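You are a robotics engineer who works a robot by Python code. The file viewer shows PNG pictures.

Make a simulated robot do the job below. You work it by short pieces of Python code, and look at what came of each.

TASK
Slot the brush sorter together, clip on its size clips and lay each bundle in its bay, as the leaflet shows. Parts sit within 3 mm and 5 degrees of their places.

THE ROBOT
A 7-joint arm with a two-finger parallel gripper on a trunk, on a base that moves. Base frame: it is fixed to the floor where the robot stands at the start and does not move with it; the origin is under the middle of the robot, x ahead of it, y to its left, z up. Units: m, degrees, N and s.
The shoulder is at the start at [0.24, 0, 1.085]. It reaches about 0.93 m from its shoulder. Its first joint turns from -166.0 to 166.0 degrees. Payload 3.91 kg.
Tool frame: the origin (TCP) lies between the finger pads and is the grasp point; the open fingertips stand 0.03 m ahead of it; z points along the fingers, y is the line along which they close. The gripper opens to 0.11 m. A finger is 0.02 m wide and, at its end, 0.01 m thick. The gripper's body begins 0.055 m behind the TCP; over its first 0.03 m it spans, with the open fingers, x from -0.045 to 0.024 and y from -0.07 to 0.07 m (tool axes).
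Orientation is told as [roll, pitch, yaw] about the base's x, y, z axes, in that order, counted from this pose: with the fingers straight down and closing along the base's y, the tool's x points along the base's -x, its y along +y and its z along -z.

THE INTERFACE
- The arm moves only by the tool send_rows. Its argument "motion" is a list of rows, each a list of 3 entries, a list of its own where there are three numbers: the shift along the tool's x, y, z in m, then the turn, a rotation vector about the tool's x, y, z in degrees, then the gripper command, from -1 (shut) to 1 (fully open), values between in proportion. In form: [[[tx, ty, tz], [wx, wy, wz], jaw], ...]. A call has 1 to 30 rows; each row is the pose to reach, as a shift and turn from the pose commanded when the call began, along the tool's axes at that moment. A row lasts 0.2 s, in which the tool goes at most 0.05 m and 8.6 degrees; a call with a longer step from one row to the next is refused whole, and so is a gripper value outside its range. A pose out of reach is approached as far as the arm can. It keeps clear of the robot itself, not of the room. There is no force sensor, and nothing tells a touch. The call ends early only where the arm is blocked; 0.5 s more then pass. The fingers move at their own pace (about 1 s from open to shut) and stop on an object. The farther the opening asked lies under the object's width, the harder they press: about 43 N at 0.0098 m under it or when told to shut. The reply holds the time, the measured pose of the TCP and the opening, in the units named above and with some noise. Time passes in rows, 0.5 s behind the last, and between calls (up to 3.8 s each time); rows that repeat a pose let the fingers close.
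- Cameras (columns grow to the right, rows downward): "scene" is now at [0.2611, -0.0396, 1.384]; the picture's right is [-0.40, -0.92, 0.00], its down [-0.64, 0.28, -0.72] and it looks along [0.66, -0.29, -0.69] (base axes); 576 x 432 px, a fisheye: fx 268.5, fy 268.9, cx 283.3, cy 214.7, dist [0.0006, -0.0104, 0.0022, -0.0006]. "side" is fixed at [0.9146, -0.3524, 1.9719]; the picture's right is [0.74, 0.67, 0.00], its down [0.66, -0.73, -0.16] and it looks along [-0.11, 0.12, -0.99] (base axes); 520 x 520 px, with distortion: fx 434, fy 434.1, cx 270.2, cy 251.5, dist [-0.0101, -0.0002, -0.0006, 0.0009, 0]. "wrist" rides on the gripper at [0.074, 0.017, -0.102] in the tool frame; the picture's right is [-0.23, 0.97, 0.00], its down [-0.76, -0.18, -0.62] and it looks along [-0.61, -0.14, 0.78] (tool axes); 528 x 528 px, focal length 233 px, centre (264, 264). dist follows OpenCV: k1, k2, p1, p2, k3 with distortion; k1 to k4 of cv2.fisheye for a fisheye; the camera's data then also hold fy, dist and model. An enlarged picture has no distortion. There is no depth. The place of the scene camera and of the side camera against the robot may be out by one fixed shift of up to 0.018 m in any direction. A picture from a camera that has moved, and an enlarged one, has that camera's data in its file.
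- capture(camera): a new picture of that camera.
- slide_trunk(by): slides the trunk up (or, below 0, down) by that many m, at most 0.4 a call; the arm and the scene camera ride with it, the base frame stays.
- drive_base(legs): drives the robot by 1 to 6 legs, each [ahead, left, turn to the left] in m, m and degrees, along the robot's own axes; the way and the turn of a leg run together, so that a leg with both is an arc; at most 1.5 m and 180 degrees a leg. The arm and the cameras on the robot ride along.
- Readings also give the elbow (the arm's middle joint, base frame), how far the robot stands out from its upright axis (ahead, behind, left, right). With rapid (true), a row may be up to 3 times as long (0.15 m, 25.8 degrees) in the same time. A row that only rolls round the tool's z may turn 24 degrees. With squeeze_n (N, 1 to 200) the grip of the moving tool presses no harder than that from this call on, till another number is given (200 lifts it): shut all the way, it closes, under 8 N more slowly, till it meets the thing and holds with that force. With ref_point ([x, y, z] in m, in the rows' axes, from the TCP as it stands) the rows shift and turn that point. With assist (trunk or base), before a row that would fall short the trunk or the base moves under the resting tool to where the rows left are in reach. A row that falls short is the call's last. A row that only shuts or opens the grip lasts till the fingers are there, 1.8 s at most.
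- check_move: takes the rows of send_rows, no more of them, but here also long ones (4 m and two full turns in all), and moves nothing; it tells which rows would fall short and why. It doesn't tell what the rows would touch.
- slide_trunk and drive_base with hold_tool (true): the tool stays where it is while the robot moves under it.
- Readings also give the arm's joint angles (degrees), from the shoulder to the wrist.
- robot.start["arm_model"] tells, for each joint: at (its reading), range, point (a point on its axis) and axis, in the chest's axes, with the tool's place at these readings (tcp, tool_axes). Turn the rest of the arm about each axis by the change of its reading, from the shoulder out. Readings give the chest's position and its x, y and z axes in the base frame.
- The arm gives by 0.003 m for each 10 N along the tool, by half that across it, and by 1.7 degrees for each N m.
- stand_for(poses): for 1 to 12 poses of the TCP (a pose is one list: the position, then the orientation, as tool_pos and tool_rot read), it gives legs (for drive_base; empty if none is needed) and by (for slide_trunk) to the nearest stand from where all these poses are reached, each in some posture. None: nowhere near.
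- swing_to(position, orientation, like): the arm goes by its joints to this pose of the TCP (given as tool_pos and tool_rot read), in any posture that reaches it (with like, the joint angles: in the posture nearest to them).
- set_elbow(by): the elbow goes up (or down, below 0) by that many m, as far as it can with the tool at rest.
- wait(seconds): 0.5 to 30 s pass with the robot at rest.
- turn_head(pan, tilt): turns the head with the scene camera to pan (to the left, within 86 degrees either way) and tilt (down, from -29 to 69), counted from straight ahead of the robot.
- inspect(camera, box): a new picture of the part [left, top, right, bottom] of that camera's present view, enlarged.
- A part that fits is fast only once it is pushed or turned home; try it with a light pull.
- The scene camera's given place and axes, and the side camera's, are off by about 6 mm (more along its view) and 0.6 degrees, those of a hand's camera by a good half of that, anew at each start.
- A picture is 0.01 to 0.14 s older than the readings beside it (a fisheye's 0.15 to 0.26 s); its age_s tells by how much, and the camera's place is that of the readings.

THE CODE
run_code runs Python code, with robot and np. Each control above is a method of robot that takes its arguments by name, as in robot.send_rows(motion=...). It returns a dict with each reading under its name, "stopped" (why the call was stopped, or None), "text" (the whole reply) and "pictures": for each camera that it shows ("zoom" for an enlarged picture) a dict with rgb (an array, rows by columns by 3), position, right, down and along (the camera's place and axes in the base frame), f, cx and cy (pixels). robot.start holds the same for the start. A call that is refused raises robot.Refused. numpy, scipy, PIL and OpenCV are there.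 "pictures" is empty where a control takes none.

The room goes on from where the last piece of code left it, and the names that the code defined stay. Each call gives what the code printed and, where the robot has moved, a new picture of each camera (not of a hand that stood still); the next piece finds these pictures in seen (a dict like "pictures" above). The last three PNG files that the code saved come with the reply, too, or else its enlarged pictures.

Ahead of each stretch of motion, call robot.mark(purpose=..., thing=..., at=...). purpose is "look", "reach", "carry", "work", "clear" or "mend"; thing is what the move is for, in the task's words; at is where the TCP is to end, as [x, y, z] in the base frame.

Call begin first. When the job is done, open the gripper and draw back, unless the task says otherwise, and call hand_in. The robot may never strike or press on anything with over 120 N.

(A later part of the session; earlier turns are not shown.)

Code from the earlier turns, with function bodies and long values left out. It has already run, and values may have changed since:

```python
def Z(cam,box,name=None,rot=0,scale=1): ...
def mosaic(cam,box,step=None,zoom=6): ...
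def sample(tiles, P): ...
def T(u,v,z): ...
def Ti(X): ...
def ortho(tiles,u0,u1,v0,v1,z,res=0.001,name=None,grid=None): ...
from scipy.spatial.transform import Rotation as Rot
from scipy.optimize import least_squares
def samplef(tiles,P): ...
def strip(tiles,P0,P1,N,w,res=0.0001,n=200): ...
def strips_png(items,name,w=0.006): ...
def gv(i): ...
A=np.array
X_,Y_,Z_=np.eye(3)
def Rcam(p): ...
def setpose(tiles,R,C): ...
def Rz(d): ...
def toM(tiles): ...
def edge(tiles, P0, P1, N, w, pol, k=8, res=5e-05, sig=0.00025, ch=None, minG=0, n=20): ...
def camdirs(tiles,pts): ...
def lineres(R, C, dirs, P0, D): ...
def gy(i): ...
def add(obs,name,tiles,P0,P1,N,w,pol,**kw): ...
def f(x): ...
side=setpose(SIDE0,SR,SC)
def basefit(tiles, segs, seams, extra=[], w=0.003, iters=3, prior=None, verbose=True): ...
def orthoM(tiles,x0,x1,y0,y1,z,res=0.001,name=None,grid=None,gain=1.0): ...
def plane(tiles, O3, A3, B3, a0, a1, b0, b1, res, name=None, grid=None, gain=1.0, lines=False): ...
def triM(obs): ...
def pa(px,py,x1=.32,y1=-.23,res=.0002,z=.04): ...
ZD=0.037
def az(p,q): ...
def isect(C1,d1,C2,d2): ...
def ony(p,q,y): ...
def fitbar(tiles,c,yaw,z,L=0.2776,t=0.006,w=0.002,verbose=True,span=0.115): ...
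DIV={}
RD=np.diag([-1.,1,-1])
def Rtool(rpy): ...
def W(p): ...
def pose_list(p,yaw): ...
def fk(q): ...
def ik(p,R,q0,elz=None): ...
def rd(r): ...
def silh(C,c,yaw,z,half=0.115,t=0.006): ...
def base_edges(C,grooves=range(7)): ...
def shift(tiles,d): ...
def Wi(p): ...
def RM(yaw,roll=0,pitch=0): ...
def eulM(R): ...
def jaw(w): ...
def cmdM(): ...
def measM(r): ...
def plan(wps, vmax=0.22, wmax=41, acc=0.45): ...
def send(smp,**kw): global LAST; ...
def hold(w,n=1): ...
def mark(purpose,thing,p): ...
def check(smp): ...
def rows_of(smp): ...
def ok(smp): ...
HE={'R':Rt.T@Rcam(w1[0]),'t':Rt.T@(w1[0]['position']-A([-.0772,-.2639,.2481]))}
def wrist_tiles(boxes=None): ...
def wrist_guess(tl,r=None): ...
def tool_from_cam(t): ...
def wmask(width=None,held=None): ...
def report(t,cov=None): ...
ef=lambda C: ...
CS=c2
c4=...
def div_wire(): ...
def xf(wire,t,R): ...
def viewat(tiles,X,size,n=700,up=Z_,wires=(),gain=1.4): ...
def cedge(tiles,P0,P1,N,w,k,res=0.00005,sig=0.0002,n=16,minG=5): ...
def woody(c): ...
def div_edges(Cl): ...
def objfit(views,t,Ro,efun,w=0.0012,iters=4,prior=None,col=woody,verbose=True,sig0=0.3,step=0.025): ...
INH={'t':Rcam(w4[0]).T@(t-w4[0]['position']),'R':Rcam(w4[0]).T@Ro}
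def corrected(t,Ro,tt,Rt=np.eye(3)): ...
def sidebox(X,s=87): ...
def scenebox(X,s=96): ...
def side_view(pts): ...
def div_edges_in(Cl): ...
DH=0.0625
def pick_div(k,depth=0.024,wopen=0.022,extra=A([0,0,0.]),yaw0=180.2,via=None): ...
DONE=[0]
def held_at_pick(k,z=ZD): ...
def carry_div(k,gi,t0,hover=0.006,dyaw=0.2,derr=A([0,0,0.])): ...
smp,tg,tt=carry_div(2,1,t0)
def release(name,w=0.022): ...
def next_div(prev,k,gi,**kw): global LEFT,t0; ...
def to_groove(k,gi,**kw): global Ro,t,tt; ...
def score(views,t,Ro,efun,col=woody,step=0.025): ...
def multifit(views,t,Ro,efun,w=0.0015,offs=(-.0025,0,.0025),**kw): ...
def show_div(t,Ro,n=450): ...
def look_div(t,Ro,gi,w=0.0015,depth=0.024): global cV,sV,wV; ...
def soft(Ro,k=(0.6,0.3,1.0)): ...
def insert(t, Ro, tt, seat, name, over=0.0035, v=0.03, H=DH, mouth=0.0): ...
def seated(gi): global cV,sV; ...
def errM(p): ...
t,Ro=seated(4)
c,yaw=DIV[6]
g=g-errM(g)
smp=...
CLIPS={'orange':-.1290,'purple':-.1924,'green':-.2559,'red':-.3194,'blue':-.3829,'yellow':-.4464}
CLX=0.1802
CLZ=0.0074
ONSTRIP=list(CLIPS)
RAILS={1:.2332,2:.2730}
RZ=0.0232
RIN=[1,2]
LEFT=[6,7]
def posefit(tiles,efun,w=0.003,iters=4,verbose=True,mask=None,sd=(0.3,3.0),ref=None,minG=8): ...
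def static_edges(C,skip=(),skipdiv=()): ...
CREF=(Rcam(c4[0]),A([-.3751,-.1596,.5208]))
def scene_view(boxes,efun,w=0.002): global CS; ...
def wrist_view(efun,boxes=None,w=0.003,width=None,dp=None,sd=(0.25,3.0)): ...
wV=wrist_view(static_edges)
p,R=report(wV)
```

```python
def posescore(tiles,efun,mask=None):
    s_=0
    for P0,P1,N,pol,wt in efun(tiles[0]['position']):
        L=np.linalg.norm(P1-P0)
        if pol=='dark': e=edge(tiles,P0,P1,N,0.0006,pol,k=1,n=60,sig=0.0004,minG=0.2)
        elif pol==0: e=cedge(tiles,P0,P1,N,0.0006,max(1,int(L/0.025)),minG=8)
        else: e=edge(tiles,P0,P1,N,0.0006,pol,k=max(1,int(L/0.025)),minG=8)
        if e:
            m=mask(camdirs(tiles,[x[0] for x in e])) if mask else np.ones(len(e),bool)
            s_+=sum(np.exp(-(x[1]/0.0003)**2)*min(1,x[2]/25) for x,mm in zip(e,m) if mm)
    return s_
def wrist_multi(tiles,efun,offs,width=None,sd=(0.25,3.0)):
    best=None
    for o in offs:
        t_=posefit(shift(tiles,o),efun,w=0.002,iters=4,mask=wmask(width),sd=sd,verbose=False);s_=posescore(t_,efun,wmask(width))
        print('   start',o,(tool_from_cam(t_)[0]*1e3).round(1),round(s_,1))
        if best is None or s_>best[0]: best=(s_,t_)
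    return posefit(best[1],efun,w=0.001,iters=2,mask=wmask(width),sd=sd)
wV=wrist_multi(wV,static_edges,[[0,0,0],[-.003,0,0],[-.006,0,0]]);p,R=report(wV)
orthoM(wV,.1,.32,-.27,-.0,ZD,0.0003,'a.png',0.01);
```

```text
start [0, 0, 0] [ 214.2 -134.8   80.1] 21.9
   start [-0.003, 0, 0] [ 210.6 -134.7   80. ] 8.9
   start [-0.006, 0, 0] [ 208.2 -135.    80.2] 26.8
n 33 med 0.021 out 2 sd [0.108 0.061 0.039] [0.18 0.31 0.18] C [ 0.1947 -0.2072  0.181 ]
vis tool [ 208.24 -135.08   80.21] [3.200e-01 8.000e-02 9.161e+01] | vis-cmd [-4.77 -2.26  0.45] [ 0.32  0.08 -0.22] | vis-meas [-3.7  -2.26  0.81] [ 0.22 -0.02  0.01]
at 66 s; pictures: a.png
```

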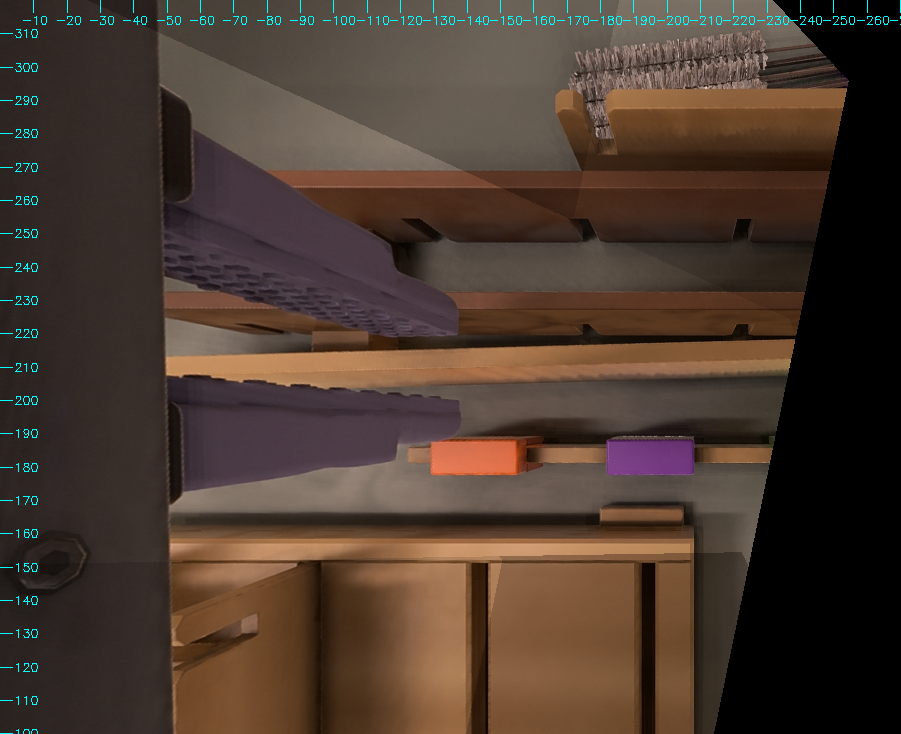

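```python
pv,Rv=tool_from_cam(wV);c,yaw=DIV[6]
p,R=cmdM();d=A([c[0],c[1],0.0553])-pv;R1=Rz(yaw+0.26-eulM(Rv)[2])@R
g=p+d
mark('reach','divider 6',g)
r=send(plan([dict(p=[g[0],g[1],p[2]-0.008],R=R1,v=0.03,blend=0.003),dict(p=g,v=0.06)])+[(g,R1,0.0)])
LEFT=[7]
t0,Ro=held_at_pick(6)
wV=wrist_view(static_edges,dp=pv-p,width=0.006,w=0.002);report(wV)
orthoM(wV,.1,.32,-.27,-.0,ZD,0.0003,'a.png',0.01);
```

```text
t 68.2 rows 5 stopped None | cmd [ 217.2 -130.6   54.9] [ 0.    0.   92.11] | meas-cmd [ 0.4 -2.1  0. ] [0.19 0.21 0.09] w 0.0048 q [-43.5, 95.3, 94.2, 77.5, 84.0, 87.2, 54.1] chest z 1.0847
obj t [ 213.32 -132.67   37.3 ] rot [-5.000e-02  4.700e-01  9.161e+01] sd [0.07 0.17 0.06] [0.25 0.12 0.04] {0: (19, 0.05)}
part - cmd [ -3.92  -2.05 -17.55] yaw -0.5
n 21 med 0.026 out 1 sd [0.129 0.094 0.064] [0.32 0.31 0.21] C [ 0.2005 -0.2056  0.1573]
vis tool [ 213.42 -133.36   56.46] [ 0.28  0.13 92.09] | vis-cmd [-3.82 -2.74  1.61] [ 0.28  0.13 -0.02] | vis-meas [-4.2  -0.66  1.56] [ 0.09 -0.08 -0.11]
at 68 s; pictures: scene, wrist, side, a.png
```

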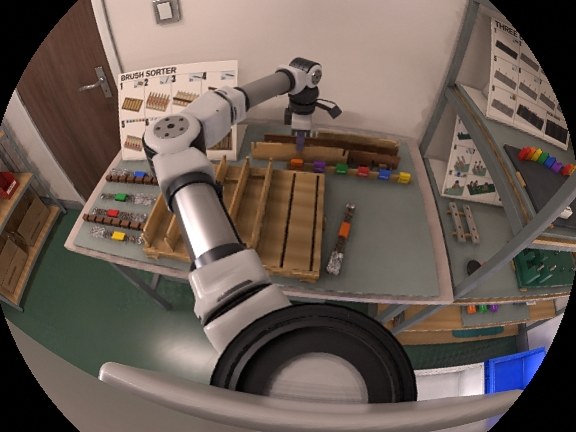

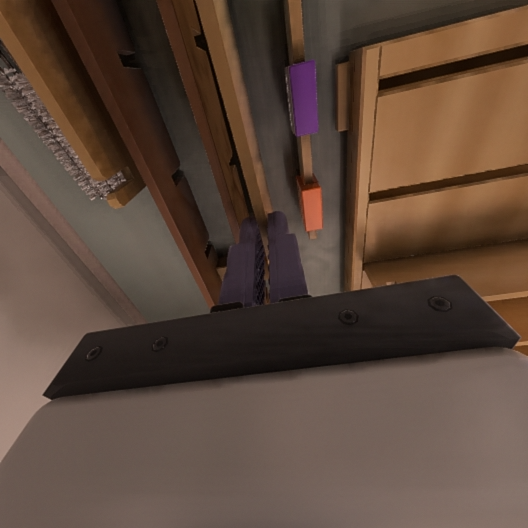

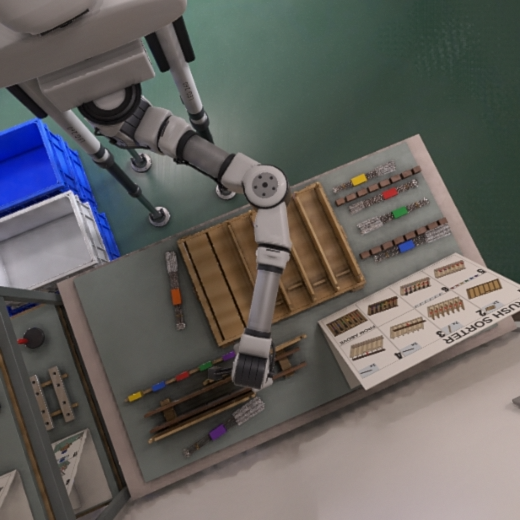

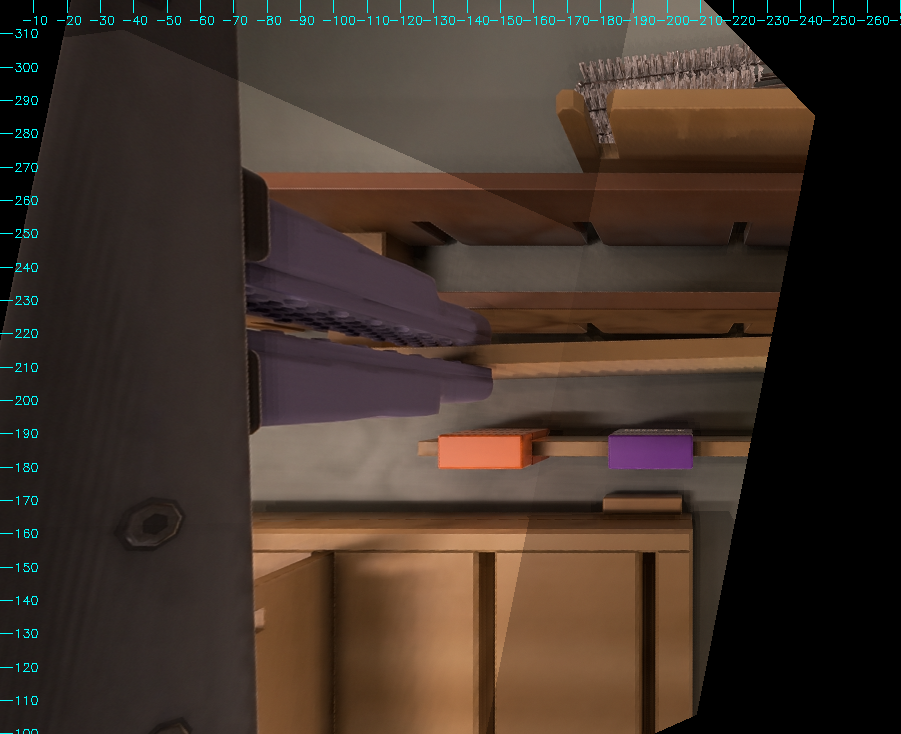

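```python
def look_div(t,Ro,gi,w=0.0012,depth=0.024):
    global cV,sV,wV
    cV=scene_view([scenebox(t+[-.09,0,-.03]),scenebox(t+[.08,0,-.03]),scenebox([0,-.12,0],130),scenebox([0.2,-.33,0.0],110),scenebox([-.1,.1,0.0],110)],lambda C: static_edges(C,[gi]))
    sV=side_view([t+[-.08,0,0],t+[.08,0,0]])
    WT=wrist_tiles([[150,0,340,190],[320,0,510,190],[150,130,340,320],[320,120,510,310],[0,60,190,250]])
    Rc=Ro@INH['R'].T;wV=setpose(WT,Rc,t-Rc@INH['t']+Z_*(0.024-depth)+A([-.002,0,0]))
    ef=lambda C: static_edges(C,[gi])+[silh(C,(0,gy(i)),0,0.0497)[:3]+(0,0.4) for i in DONE]
    wV=wrist_multi(wV,ef,[[0,-.002,0],[0,0,0],[0,.002,0]],width=0.006);p,R=report(wV)
    t1=A([t[0],p[1],p[2]-0.03+depth+0.0003])
    t,Ro=multifit([(cV,None),(sV,None),(wV,wmask(0.006))],t1,Rz(eulM(R)[2]-180.26),div_edges,w=w,prior=[0.3,0.2,0.15,5,1,2])
    show_div(t,Ro);return t,Ro
p,R=cmdM();tt=A([0,gy(5),DH+0.008]);tg=tt+A([0.0007,0,0.0192])-A([-0.0003,0.0002,0.001])
smp=plan([dict(p=[p[0],p[1],0.150],blend=0.03,v=0.15),dict(p=[tg[0],tg[1],0.147],R=RM(180.25),blend=0.03),dict(p=tg,v=0.1)])
print(np.c_[A([s[0] for s in smp]).round(3),[round(eulM(s[1])[2]) for s in smp]])
assert ok(smp)
mark('carry','divider 6',tg);r=send(smp)
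t,Ro=look_div(tt,np.eye(3),5,depth=0.0108)
```

```text
[[ 2.17e-01 -1.31e-01  6.40e-02  9.20e+01]
 [ 2.17e-01 -1.31e-01  8.90e-02  9.20e+01]
 [ 2.17e-01 -1.31e-01  1.19e-01  9.20e+01]
 [ 2.06e-01 -1.30e-01  1.45e-01  9.70e+01]
 [ 1.86e-01 -1.30e-01  1.50e-01  1.05e+02]
 [ 1.66e-01 -1.30e-01  1.49e-01  1.13e+02]
 [ 1.46e-01 -1.29e-01  1.49e-01  1.21e+02]
 [ 1.26e-01 -1.29e-01  1.49e-01  1.29e+02]
 [ 1.06e-01 -1.29e-01  1.48e-01  1.37e+02]
 [ 8.60e-02 -1.29e-01  1.48e-01  1.46e+02]
 [ 6.60e-02 -1.28e-01  1.48e-01  1.54e+02]
 [ 4.60e-02 -1.28e-01  1.48e-01  1.62e+02]
 [ 2.60e-02 -1.28e-01  1.47e-01  1.70e+02]
 [ 8.00e-03 -1.27e-01  1.39e-01  1.77e+02]
 [ 1.00e-03 -1.27e-01  1.17e-01  1.80e+02]
 [ 1.00e-03 -1.27e-01  9.80e-02  1.80e+02]
 [ 1.00e-03 -1.27e-01  8.90e-02  1.80e+02]]
t 72.0 rows 17 stopped None | cmd [   1.  -127.2   88.7] [  0.     0.   180.25] | meas-cmd [-1.1  0.4 -0.3] [ 0.    0.   -0.05] w 0.0047 q [-71.7, 104.1, 89.4, 125.4, 78.1, 82.4, -53.3] chest z 1.0866
n 65 med 0.055 out 2 sd [0.02  0.038 0.016] [0.26 0.24 0.58] C [-0.3747 -0.1591  0.5225]
   start [0, -0.002, 0] [   1.  -128.4   89.7] 19.7
   start [0, 0, 0] [   1.  -128.4   89.7] 19.8
   start [0, 0.002, 0] [   0.8 -122.7   89.6] 7.9
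n 20 med 0.006 out 0 sd [0.129 0.141 0.045] [3.   0.47 0.18] C [ 0.0724 -0.1439  0.1909]
vis tool [   1.12 -128.34   89.68] [9.0000e-02 1.0000e-02 1.8025e+02] | vis-cmd [ 0.12 -1.14  0.98] [ 0.09  0.01 -0.  ] | vis-meas [ 1.21 -1.58  1.28] [0.09 0.01 0.05]
   start -0.0025 [  -2.06 -128.25   71.5 ] 32.1
   start 0 [   1.03 -128.12   71.47] 25.7
   start 0.0025 [   1.45 -128.31   71.83] 21.2
obj t [  -2.07 -128.24   71.46] rot [-0.19 -0.13 -0.09] sd [0.12 0.06 0.42] [0.08 0.21 0.03] {0: (11, 0.19), 1: (20, 0.03), 2: (4, 0.01)}
at 72 s; pictures: scene, wrist, side, a.png
```

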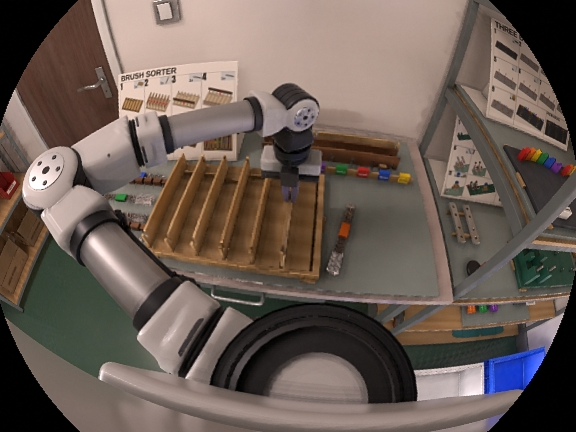

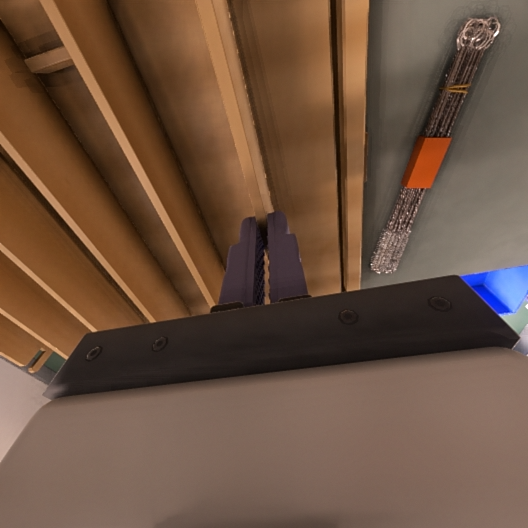

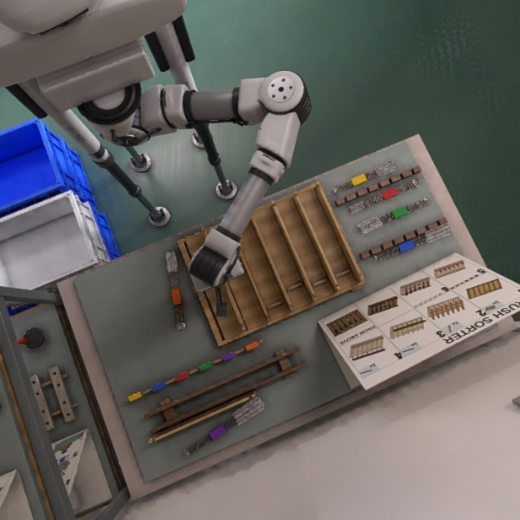

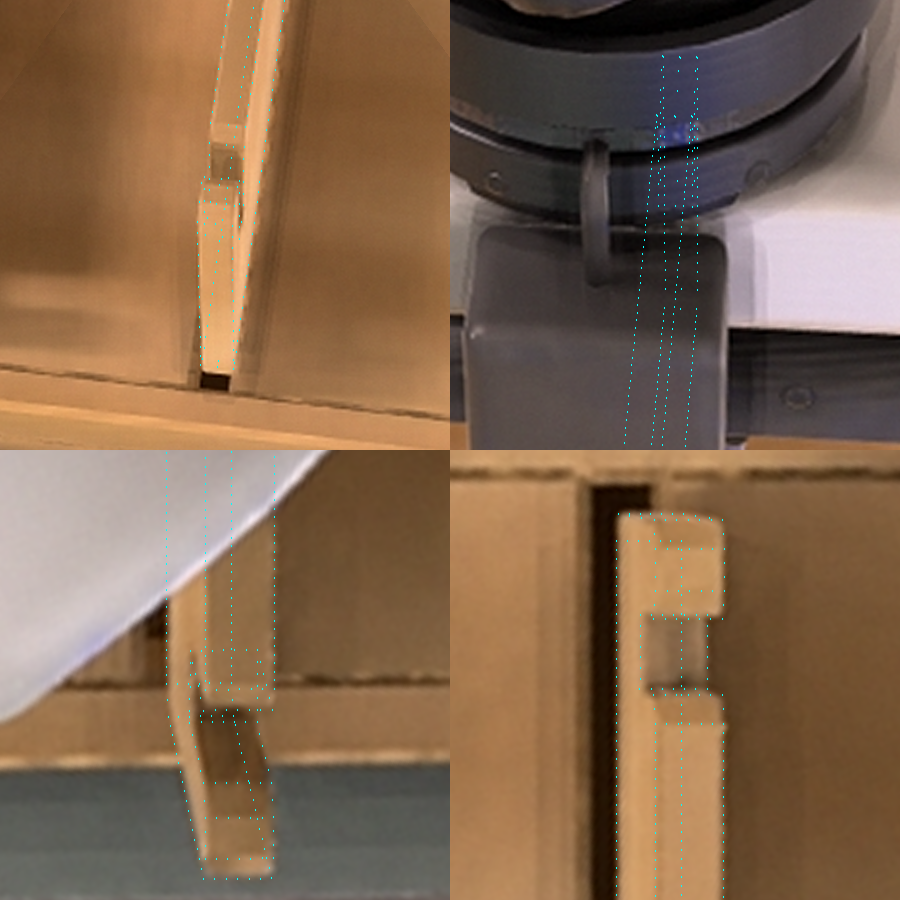

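```python
def seated(gi):
    global cV,sV
    t=A([0,gy(gi),0.0498])
    cV=scene_view([scenebox(t+[-.09,0,-.03]),scenebox(t+[.08,0,-.03]),scenebox([0,-.12,0],130),scenebox([0.2,-.33,0.0],110),scenebox([-.1,.1,0.0],110)],lambda C: static_edges(C,[gi]))
    sV=side_view([t+[-.08,0,0],t+[.08,0,0]])
    t,Ro=objfit([(cV,None),(sV,None)],t,np.eye(3),div_edges_in,w=0.0013,prior=[0.3,0.3,1,5,5,5]);show_div(t,Ro,400)
    return t,Ro
r=insert(t,Ro,tt+[-0.0002,-0.0002,0],0.0495,'divider 6')
t,Ro=seated(5)
```

```text
t 73.9 rows 8 stopped None | cmd [   2.8 -126.1   63.2] [1.1000e-01 4.0000e-02 1.8034e+02] | meas-cmd [0.6 0.4 2.8] [-0.11  0.06 -0.14] w 0.0047 q [-71.0, 102.7, 92.5, 125.0, 80.8, 80.8, -53.3] chest z 1.0857
n 64 med 0.039 out 2 sd [0.021 0.04  0.015] [0.24 0.25 0.62] C [-0.3746 -0.1593  0.5216]
obj t [   0.66 -126.68   51.13] rot [ 0.13 -0.09 -0.02] sd [0.14 0.05 0.75] [0.35 0.34 0.04] {0: (8, 0.04), 1: (14, 0.05)}
at 74 s; pictures: scene, wrist, side, a.png
```

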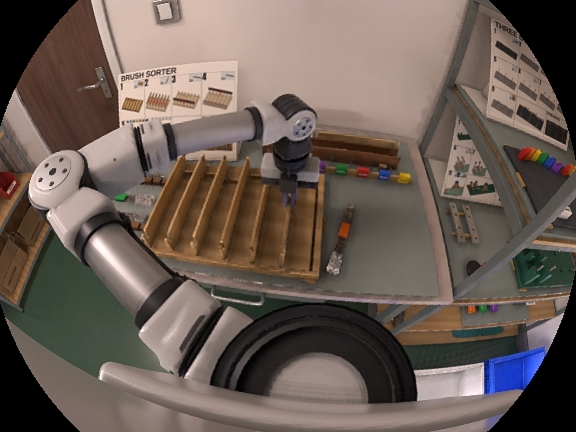

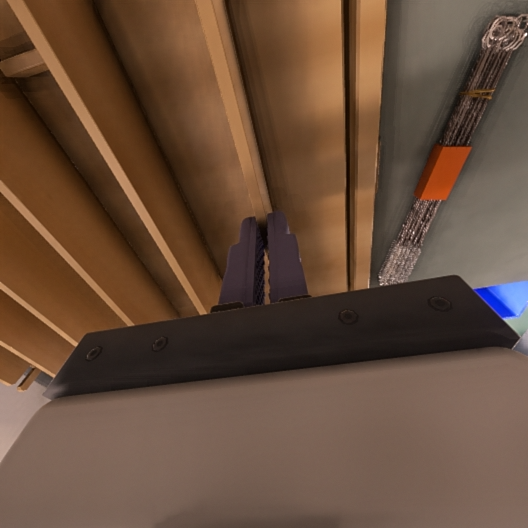

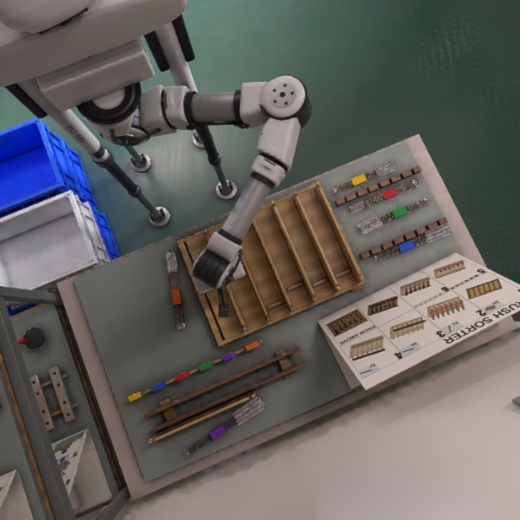

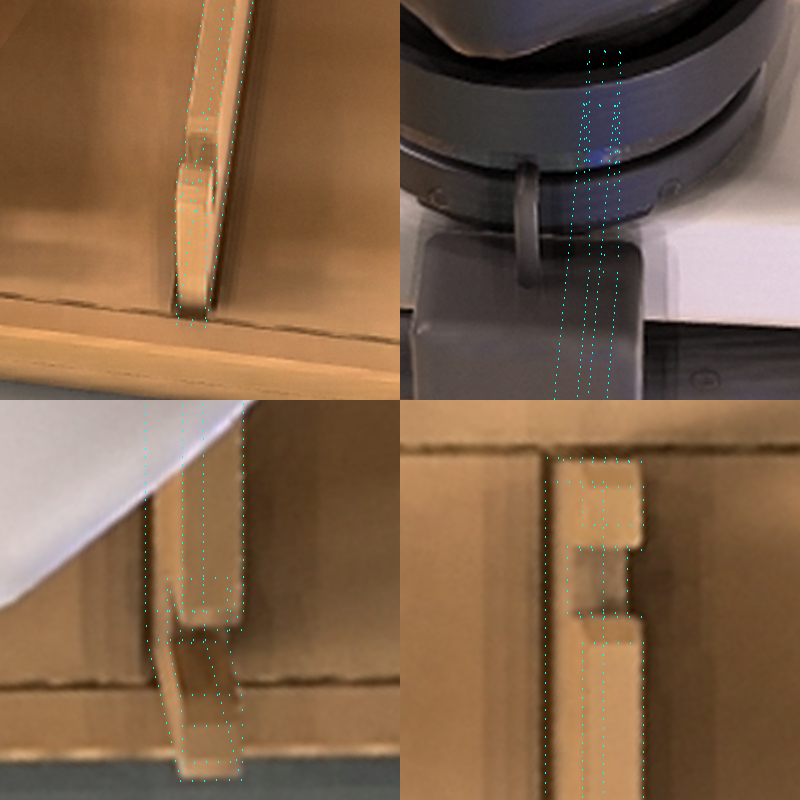

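```python
send(release('divider 6'));DONE.append(5)
p,R=cmdM();c,yaw=DIV[7];e7=A([-0.005,-0.001,0.0005])
g=A([c[0],c[1],0.080])-e7
smp=plan([dict(p=[p[0],p[1],0.105],blend=0.018,v=0.15),dict(p=[g[0],g[1],0.102],R=RM(yaw+0.35),w=0.016,blend=0.02),dict(p=g,v=0.1)])
assert ok(smp)
mark('reach','divider 7',g);r=send(smp)
wV=wrist_view(static_edges,dp=e7)
wV=wrist_multi(wV,static_edges,[[0,0,0],[-.003,0,0],[.003,0,0],[-.006,0,0],[.006,0,0]]);p,R=report(wV)
orthoM(wV,.15,.38,-.45,-.2,ZD,0.0003,'a.png',0.01);
```

```text
t 74.7 rows 2 stopped None | cmd [   2.8 -126.1   66.2] [1.1000e-01 4.0000e-02 1.8034e+02] | meas-cmd [ 1.   1.  -1.6] [-0.11  0.06 -0.14] w 0.0222 q [-71.0, 102.7, 92.5, 125.1, 80.9, 80.8, -53.4] chest z 1.0855
t 78.4 rows 15 stopped None | cmd [ 295.9 -303.9   79.5] [-0.   -0.   90.64] | meas-cmd [-0.6  1.1 -2.7] [ 0.   -0.1   0.06] w 0.0157 q [-12.4, 94.9, 94.1, 44.6, 83.7, 90.5, 57.2] chest z 1.0856
n 20 med 0.03 out 1 sd [0.153 0.154 0.042] [0.42 0.51 0.34] C [ 0.2762 -0.3766  0.1797]
   start [0, 0, 0] [ 290.8 -304.6   78.9] 17.1
   start [-0.003, 0, 0] [ 287.9 -302.7   75.4] 6.5
   start [0.003, 0, 0] [ 293.9 -303.9   77.6] 1.6
   start [-0.006, 0, 0] [ 284.4 -302.6   74.8] 9.8
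   start [0.006, 0, 0] [ 298.2 -304.6   78.9] 4.8
n 20 med 0.024 out 1 sd [0.149 0.151 0.041] [0.41 0.49 0.34] C [ 0.2762 -0.3769  0.1795]
vis tool [ 290.83 -304.68   78.87] [ 0.51  0.18 90.6 ] | vis-cmd [-5.03 -0.74 -0.63] [ 0.51  0.18 -0.04] | vis-meas [-4.46 -1.87  2.07] [ 0.51  0.28 -0.1 ]
at 78 s; pictures: scene, wrist, side, a.png
```

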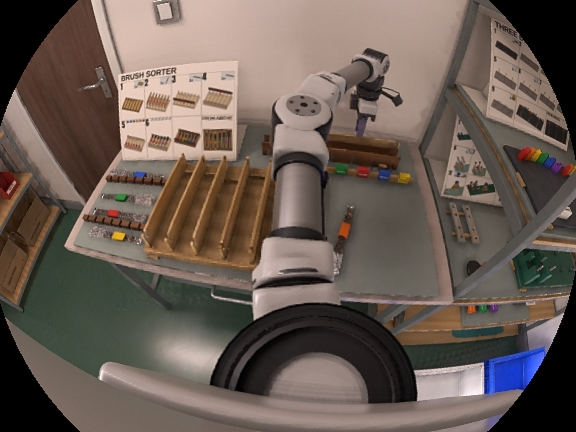

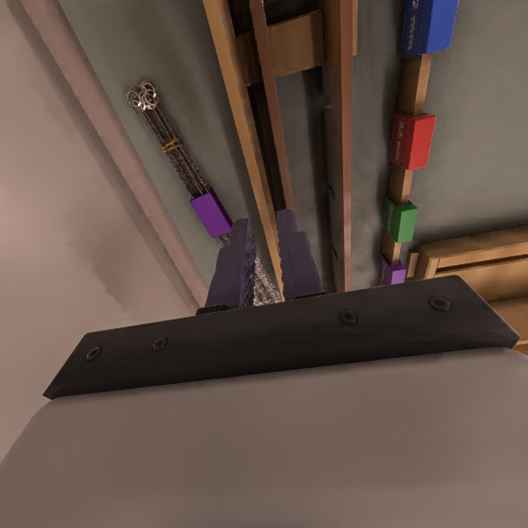

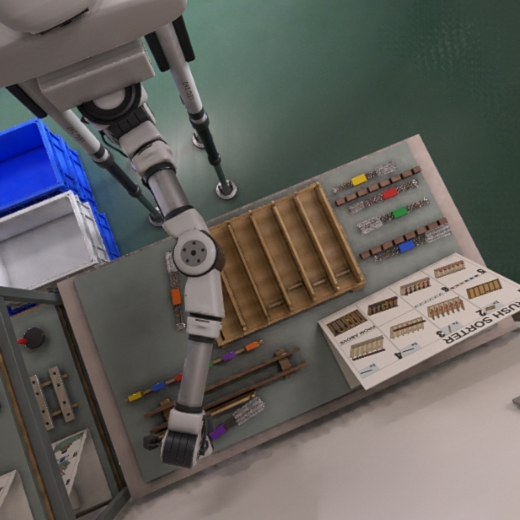

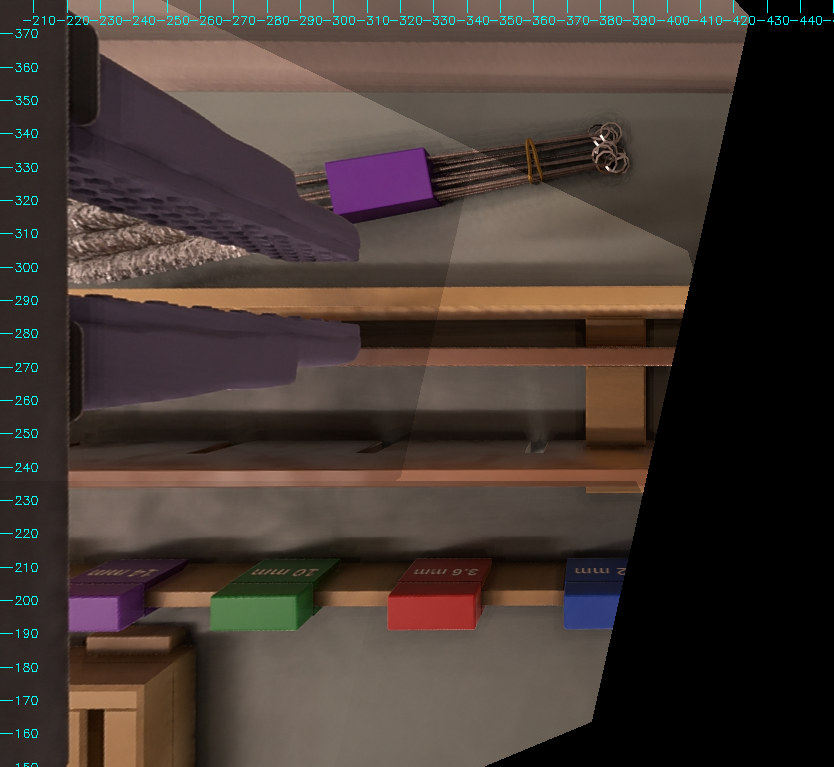

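```python
pv,Rv=tool_from_cam(wV);c,yaw=DIV[7]
p,R=cmdM();g=p+A([0,0,0.056-pv[2]])
mark('reach','divider 7',g)
r=send(plan([dict(p=g,v=0.07,w=0.014)])+[(g,R,0.0)])
LEFT=[]
t0,Ro=held_at_pick(7)
wV=wrist_view(static_edges,dp=pv-p,width=0.006,w=0.002);report(wV);
```

```text
t 79.8 rows 4 stopped None | cmd [ 295.9 -303.9   56.6] [-0.   -0.   90.64] | meas-cmd [-1.   1.5 -0.2] [ 0.   -0.1   0.06] w 0.0049 q [-12.8, 93.4, 94.8, 45.5, 84.3, 88.9, 56.7] chest z 1.0856
obj t [ 289.9  -304.85   37.3 ] rot [ 3.000e-02 -1.000e-02  9.052e+01] sd [0.12 0.16 0.06] [0.24 0.06 0.08] {0: (9, 0.07)}
part - cmd [ -5.96  -0.91 -19.33] yaw -0.13
n 12 med 0.043 out 0 sd [0.162 0.178 0.099] [0.4  0.61 0.47] C [ 0.2752 -0.3752  0.1591]
vis tool [ 289.69 -303.77   57.94] [4.000e-02 1.900e-01 9.073e+01] | vis-cmd [-6.18  0.18  1.31] [0.04 0.19 0.09] | vis-meas [-5.21 -1.32  1.54] [0.04 0.29 0.03]
at 80 s; pictures: scene, wrist, side, 359_zoom.png, 360_zoom.png, 361_zoom.png
```

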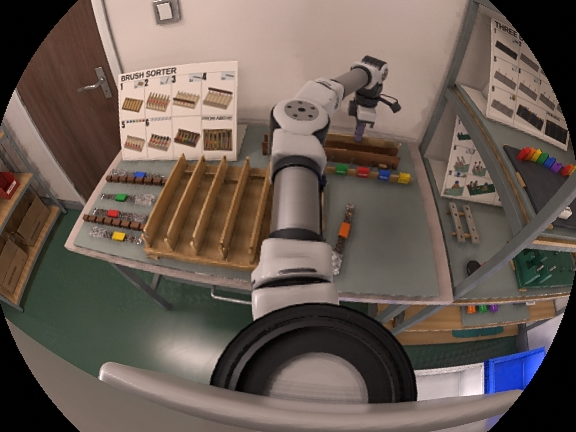

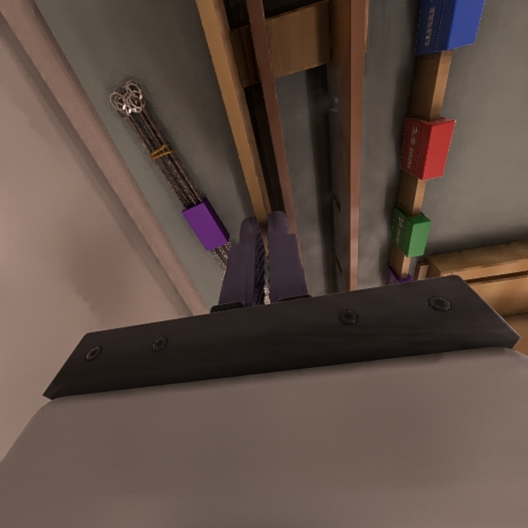

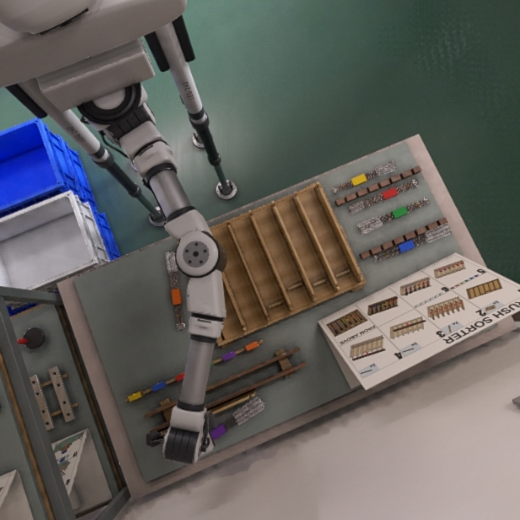

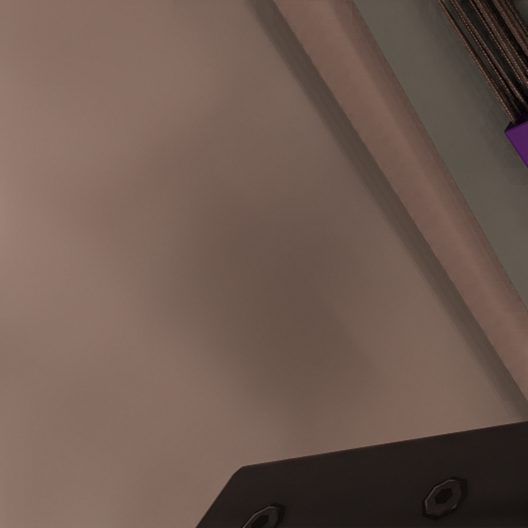

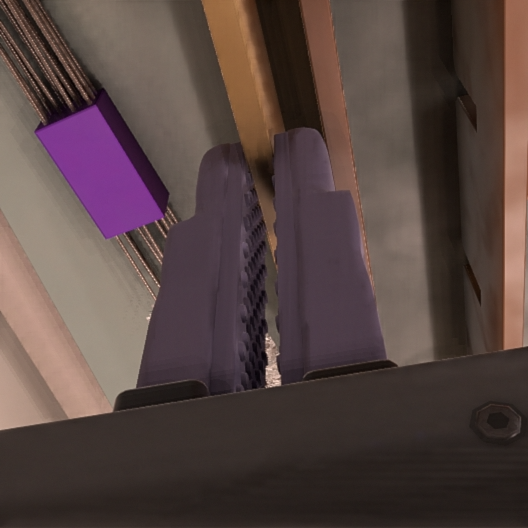

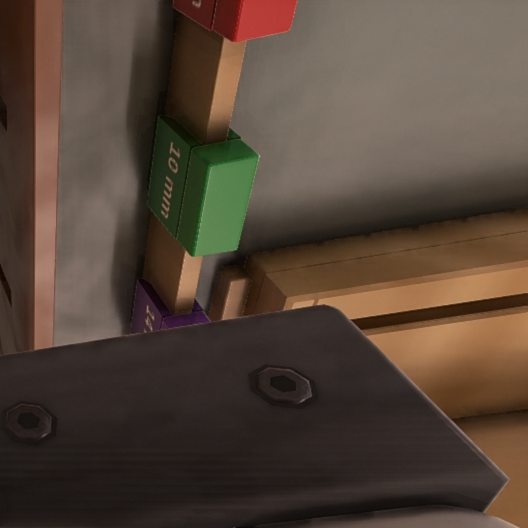

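```python
p,R=cmdM();tt=A([0,gy(6),DH+0.008]);tg=tt+A([-0.0011,0,0.0206])-A([-0.0022,-0.0006,0.001])
smp=plan([dict(p=[p[0],p[1],0.151],blend=0.03,v=0.15),dict(p=[tg[0],tg[1],0.148],R=RM(180.3),blend=0.03),dict(p=tg,v=0.1)])
assert ok(smp)
mark('carry','divider 7',tg);r=send(smp)
t,Ro=look_div(tt,np.eye(3),6,depth=0.0094)
```

```text
t 83.8 rows 18 stopped None | cmd [   1.1 -189.9   90.1] [ -0.    0.  180.3] | meas-cmd [-0.2 -1.5 -0.7] [-0.2  0.1  0. ] w 0.0049 q [-62.7, 107.1, 90.6, 125.8, 76.2, 79.6, -62.1] chest z 1.0851
n 42 med 0.071 out 3 sd [0.022 0.042 0.02 ] [0.28 0.27 0.63] C [-0.375  -0.1592  0.5212]
   start [0, -0.002, 0] [   0.8 -191.2   89.5] 7.9
   start [0, 0, 0] [   0.8 -191.1   89.5] 7.9
   start [0, 0.002, 0] [   0.8 -185.6   89.6] 7.8
n 8 med 0.003 out 0 sd [0.237 0.222 0.162] [3.   0.53 1.1 ] C [ 0.0724 -0.2065  0.1903]
vis tool [   0.81 -191.06   89.38] [1.2000e-01 1.7000e-01 1.8036e+02] | vis-cmd [-0.29 -1.16 -0.72] [0.12 0.17 0.06] | vis-meas [-0.11  0.32 -0.02] [0.32 0.07 0.06]
   start -0.0025 [  -1.8 -191.7   73.7] 29.6
   start 0 [   0.38 -191.75   72.82] 35.3
   start 0.0025 [   0.38 -191.75   72.81] 35.2
obj t [   0.33 -191.75   73.08] rot [0.94 0.2  0.23] sd [0.17 0.05 0.5 ] [0.08 0.31 0.03] {0: (13, 0.07), 1: (17, 0.11), 2: (7, 0.05)}
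at 84 s; pictures: scene, wrist, side, a.png
```

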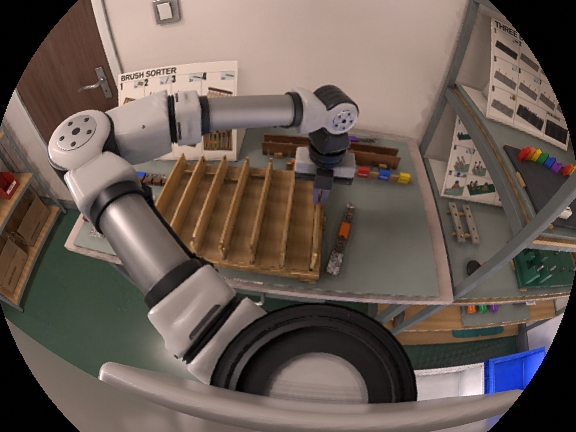

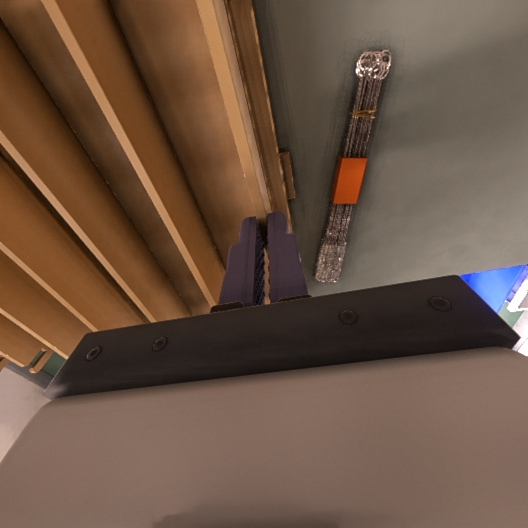

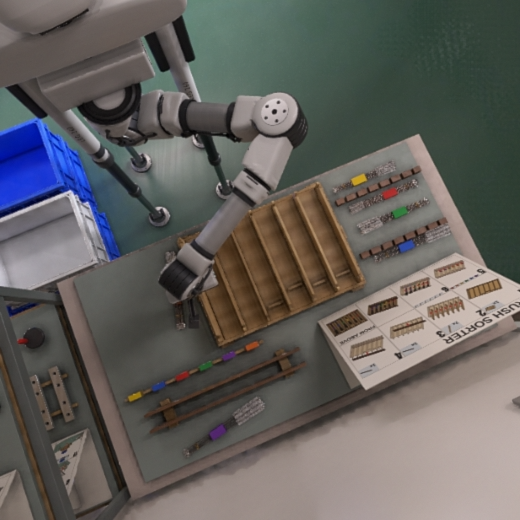

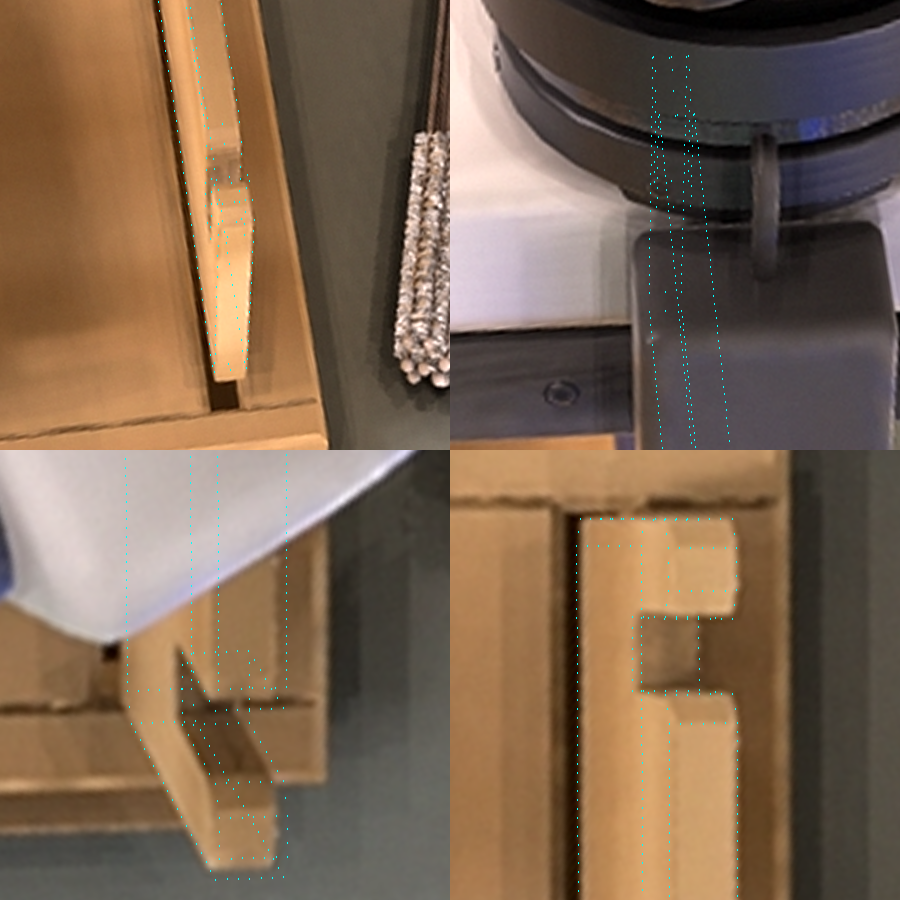

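```python
t=A([0.00033,-0.19165,0.0707]);Ro=Rot.from_euler('xyz',[0.8,0,0.15],degrees=True).as_matrix()
r=insert(t,Ro,tt+[-0.0001,0,0],0.0495,'divider 7')
t,Ro=seated(6)
```

```text
t 85.7 rows 8 stopped None | cmd [   0.7 -188.9   65.4] [ -0.48   0.   180.15] | meas-cmd [-0.1 -0.3  1.9] [-0.42  0.1   0.15] w 0.0049 q [-62.9, 105.4, 93.3, 126.2, 78.8, 77.6, -62.1] chest z 1.0854
n 35 med 0.063 out 3 sd [0.024 0.041 0.024] [0.28 0.32 0.63] C [-0.3746 -0.1595  0.521 ]
obj t [  -0.53 -189.84   48.58] rot [-0.06  0.01  0.06] sd [0.21 0.18 1.76] [0.32 0.34 0.06] {0: (8, 0.05), 1: (12, 0.06)}
at 86 s; pictures: scene, wrist, side, a.png
```

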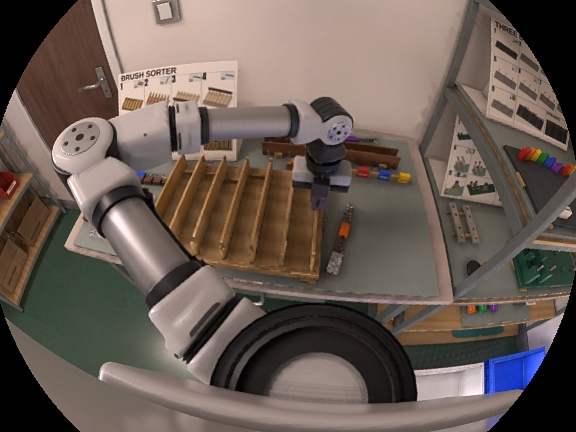

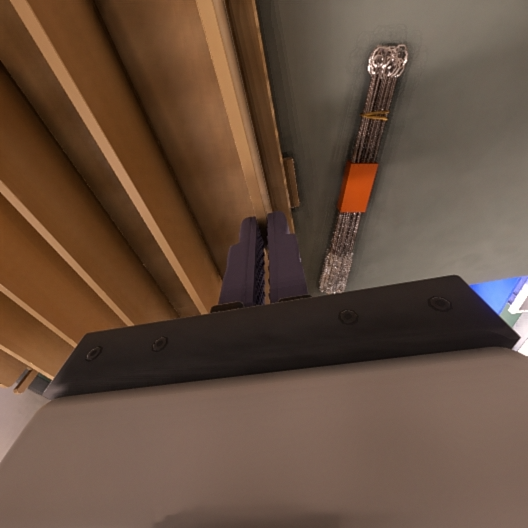

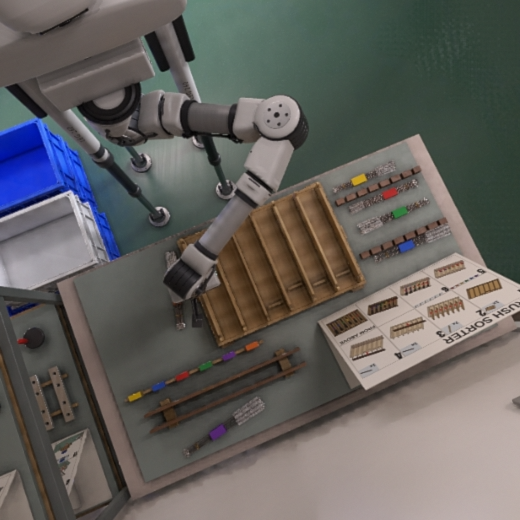

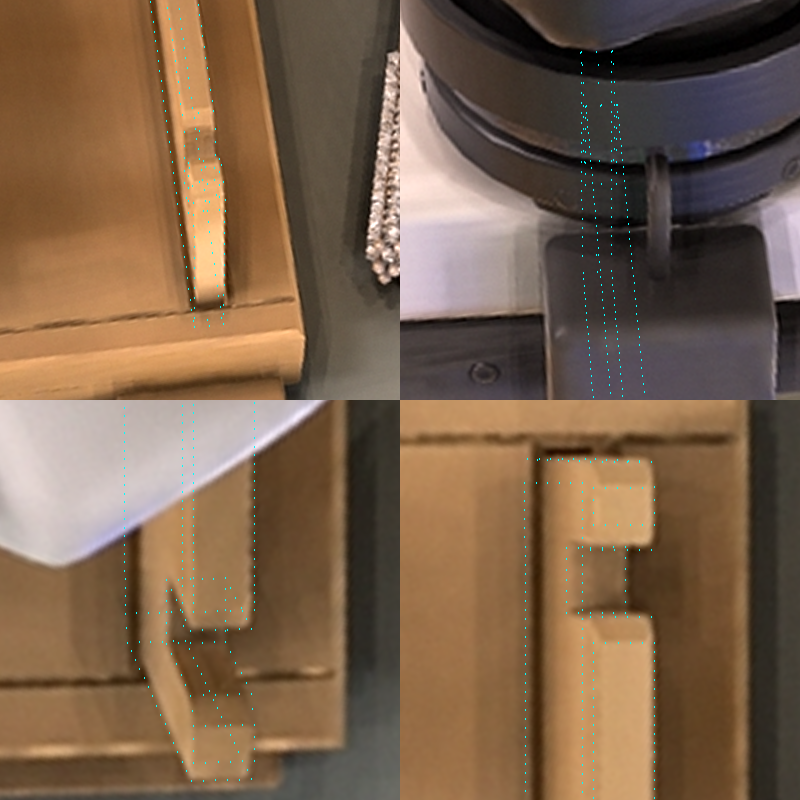

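```python
send(release('divider 7'));DONE.append(6)
RY=-0.2283;ROFF=-0.022
p,R=cmdM();er=A([-0.005,-0.0012,0.0005])
g=A([RAILS[1],RY+ROFF,RZ+0.03+0.012])-er
smp=plan([dict(p=[p[0],p[1],0.105],blend=0.018,v=0.15),dict(p=[g[0],g[1],0.098],R=RM(89.945+0.3),w=0.024,blend=0.03),dict(p=g,v=0.1)])
assert ok(smp)
mark('reach','front rail',g);r=send(smp)
wV=wrist_view(static_edges,dp=er)
wV=wrist_multi(wV,static_edges,[[0,0,0],[-.003,0,0],[.003,0,0],[-.006,0,0],[.006,0,0]]);p,R=report(wV)
orthoM(wV,.1,.33,-.4,-.15,RZ,0.00035,'a.png',0.01);
L1=Z('scene',[115,58,181,124],'b.png',scale=2);L2=Z('scene',[175,55,245,125],'c.png',scale=2)
```

```text
t 86.6 rows 2 stopped None | cmd [   0.7 -188.9   68.4] [ -0.48   0.   180.15] | meas-cmd [-0.2 -0.3 -1.3] [0.08 0.1  0.25] w 0.0218 q [-62.6, 105.7, 93.4, 126.3, 78.8, 77.9, -62.4] chest z 1.0851
t 90.2 rows 15 stopped None | cmd [ 238.2 -249.1   64.7] [-0.    0.   90.24] | meas-cmd [-0.3  1.2 -0.3] [-0.1   0.2  -0.05] w 0.0241 q [-29.2, 95.6, 94.0, 70.3, 83.2, 88.3, 48.9] chest z 1.0845
n 18 med 0.028 out 2 sd [0.145 0.175 0.061] [0.47 0.41 0.32] C [ 0.2187 -0.3208  0.1677]
   start [0, 0, 0] [ 233.8 -249.5   66.5] 14.9
   start [-0.003, 0, 0] [ 233.7 -249.7   66.7] 14.4
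   start [0.003, 0, 0] [ 239.8 -249.4   65.6] 11.4
   start [-0.006, 0, 0] [ 228.6 -249.3   65.9] 7.5
   start [0.006, 0, 0] [ 239.8 -249.4   65.6] 11.5
n 18 med 0.015 out 2 sd [0.114 0.158 0.053] [0.45 0.37 0.2 ] C [ 0.219  -0.3203  0.1681]
vis tool [ 233.88 -249.41   66.52] [-0.18  0.42 90.09] | vis-cmd [-4.32 -0.31  1.82] [-0.18  0.42 -0.15] | vis-meas [-4.04 -1.49  2.12] [-0.08  0.22 -0.11]
at 90 s; pictures: scene, wrist, side, a.png, b.png, c.png
```

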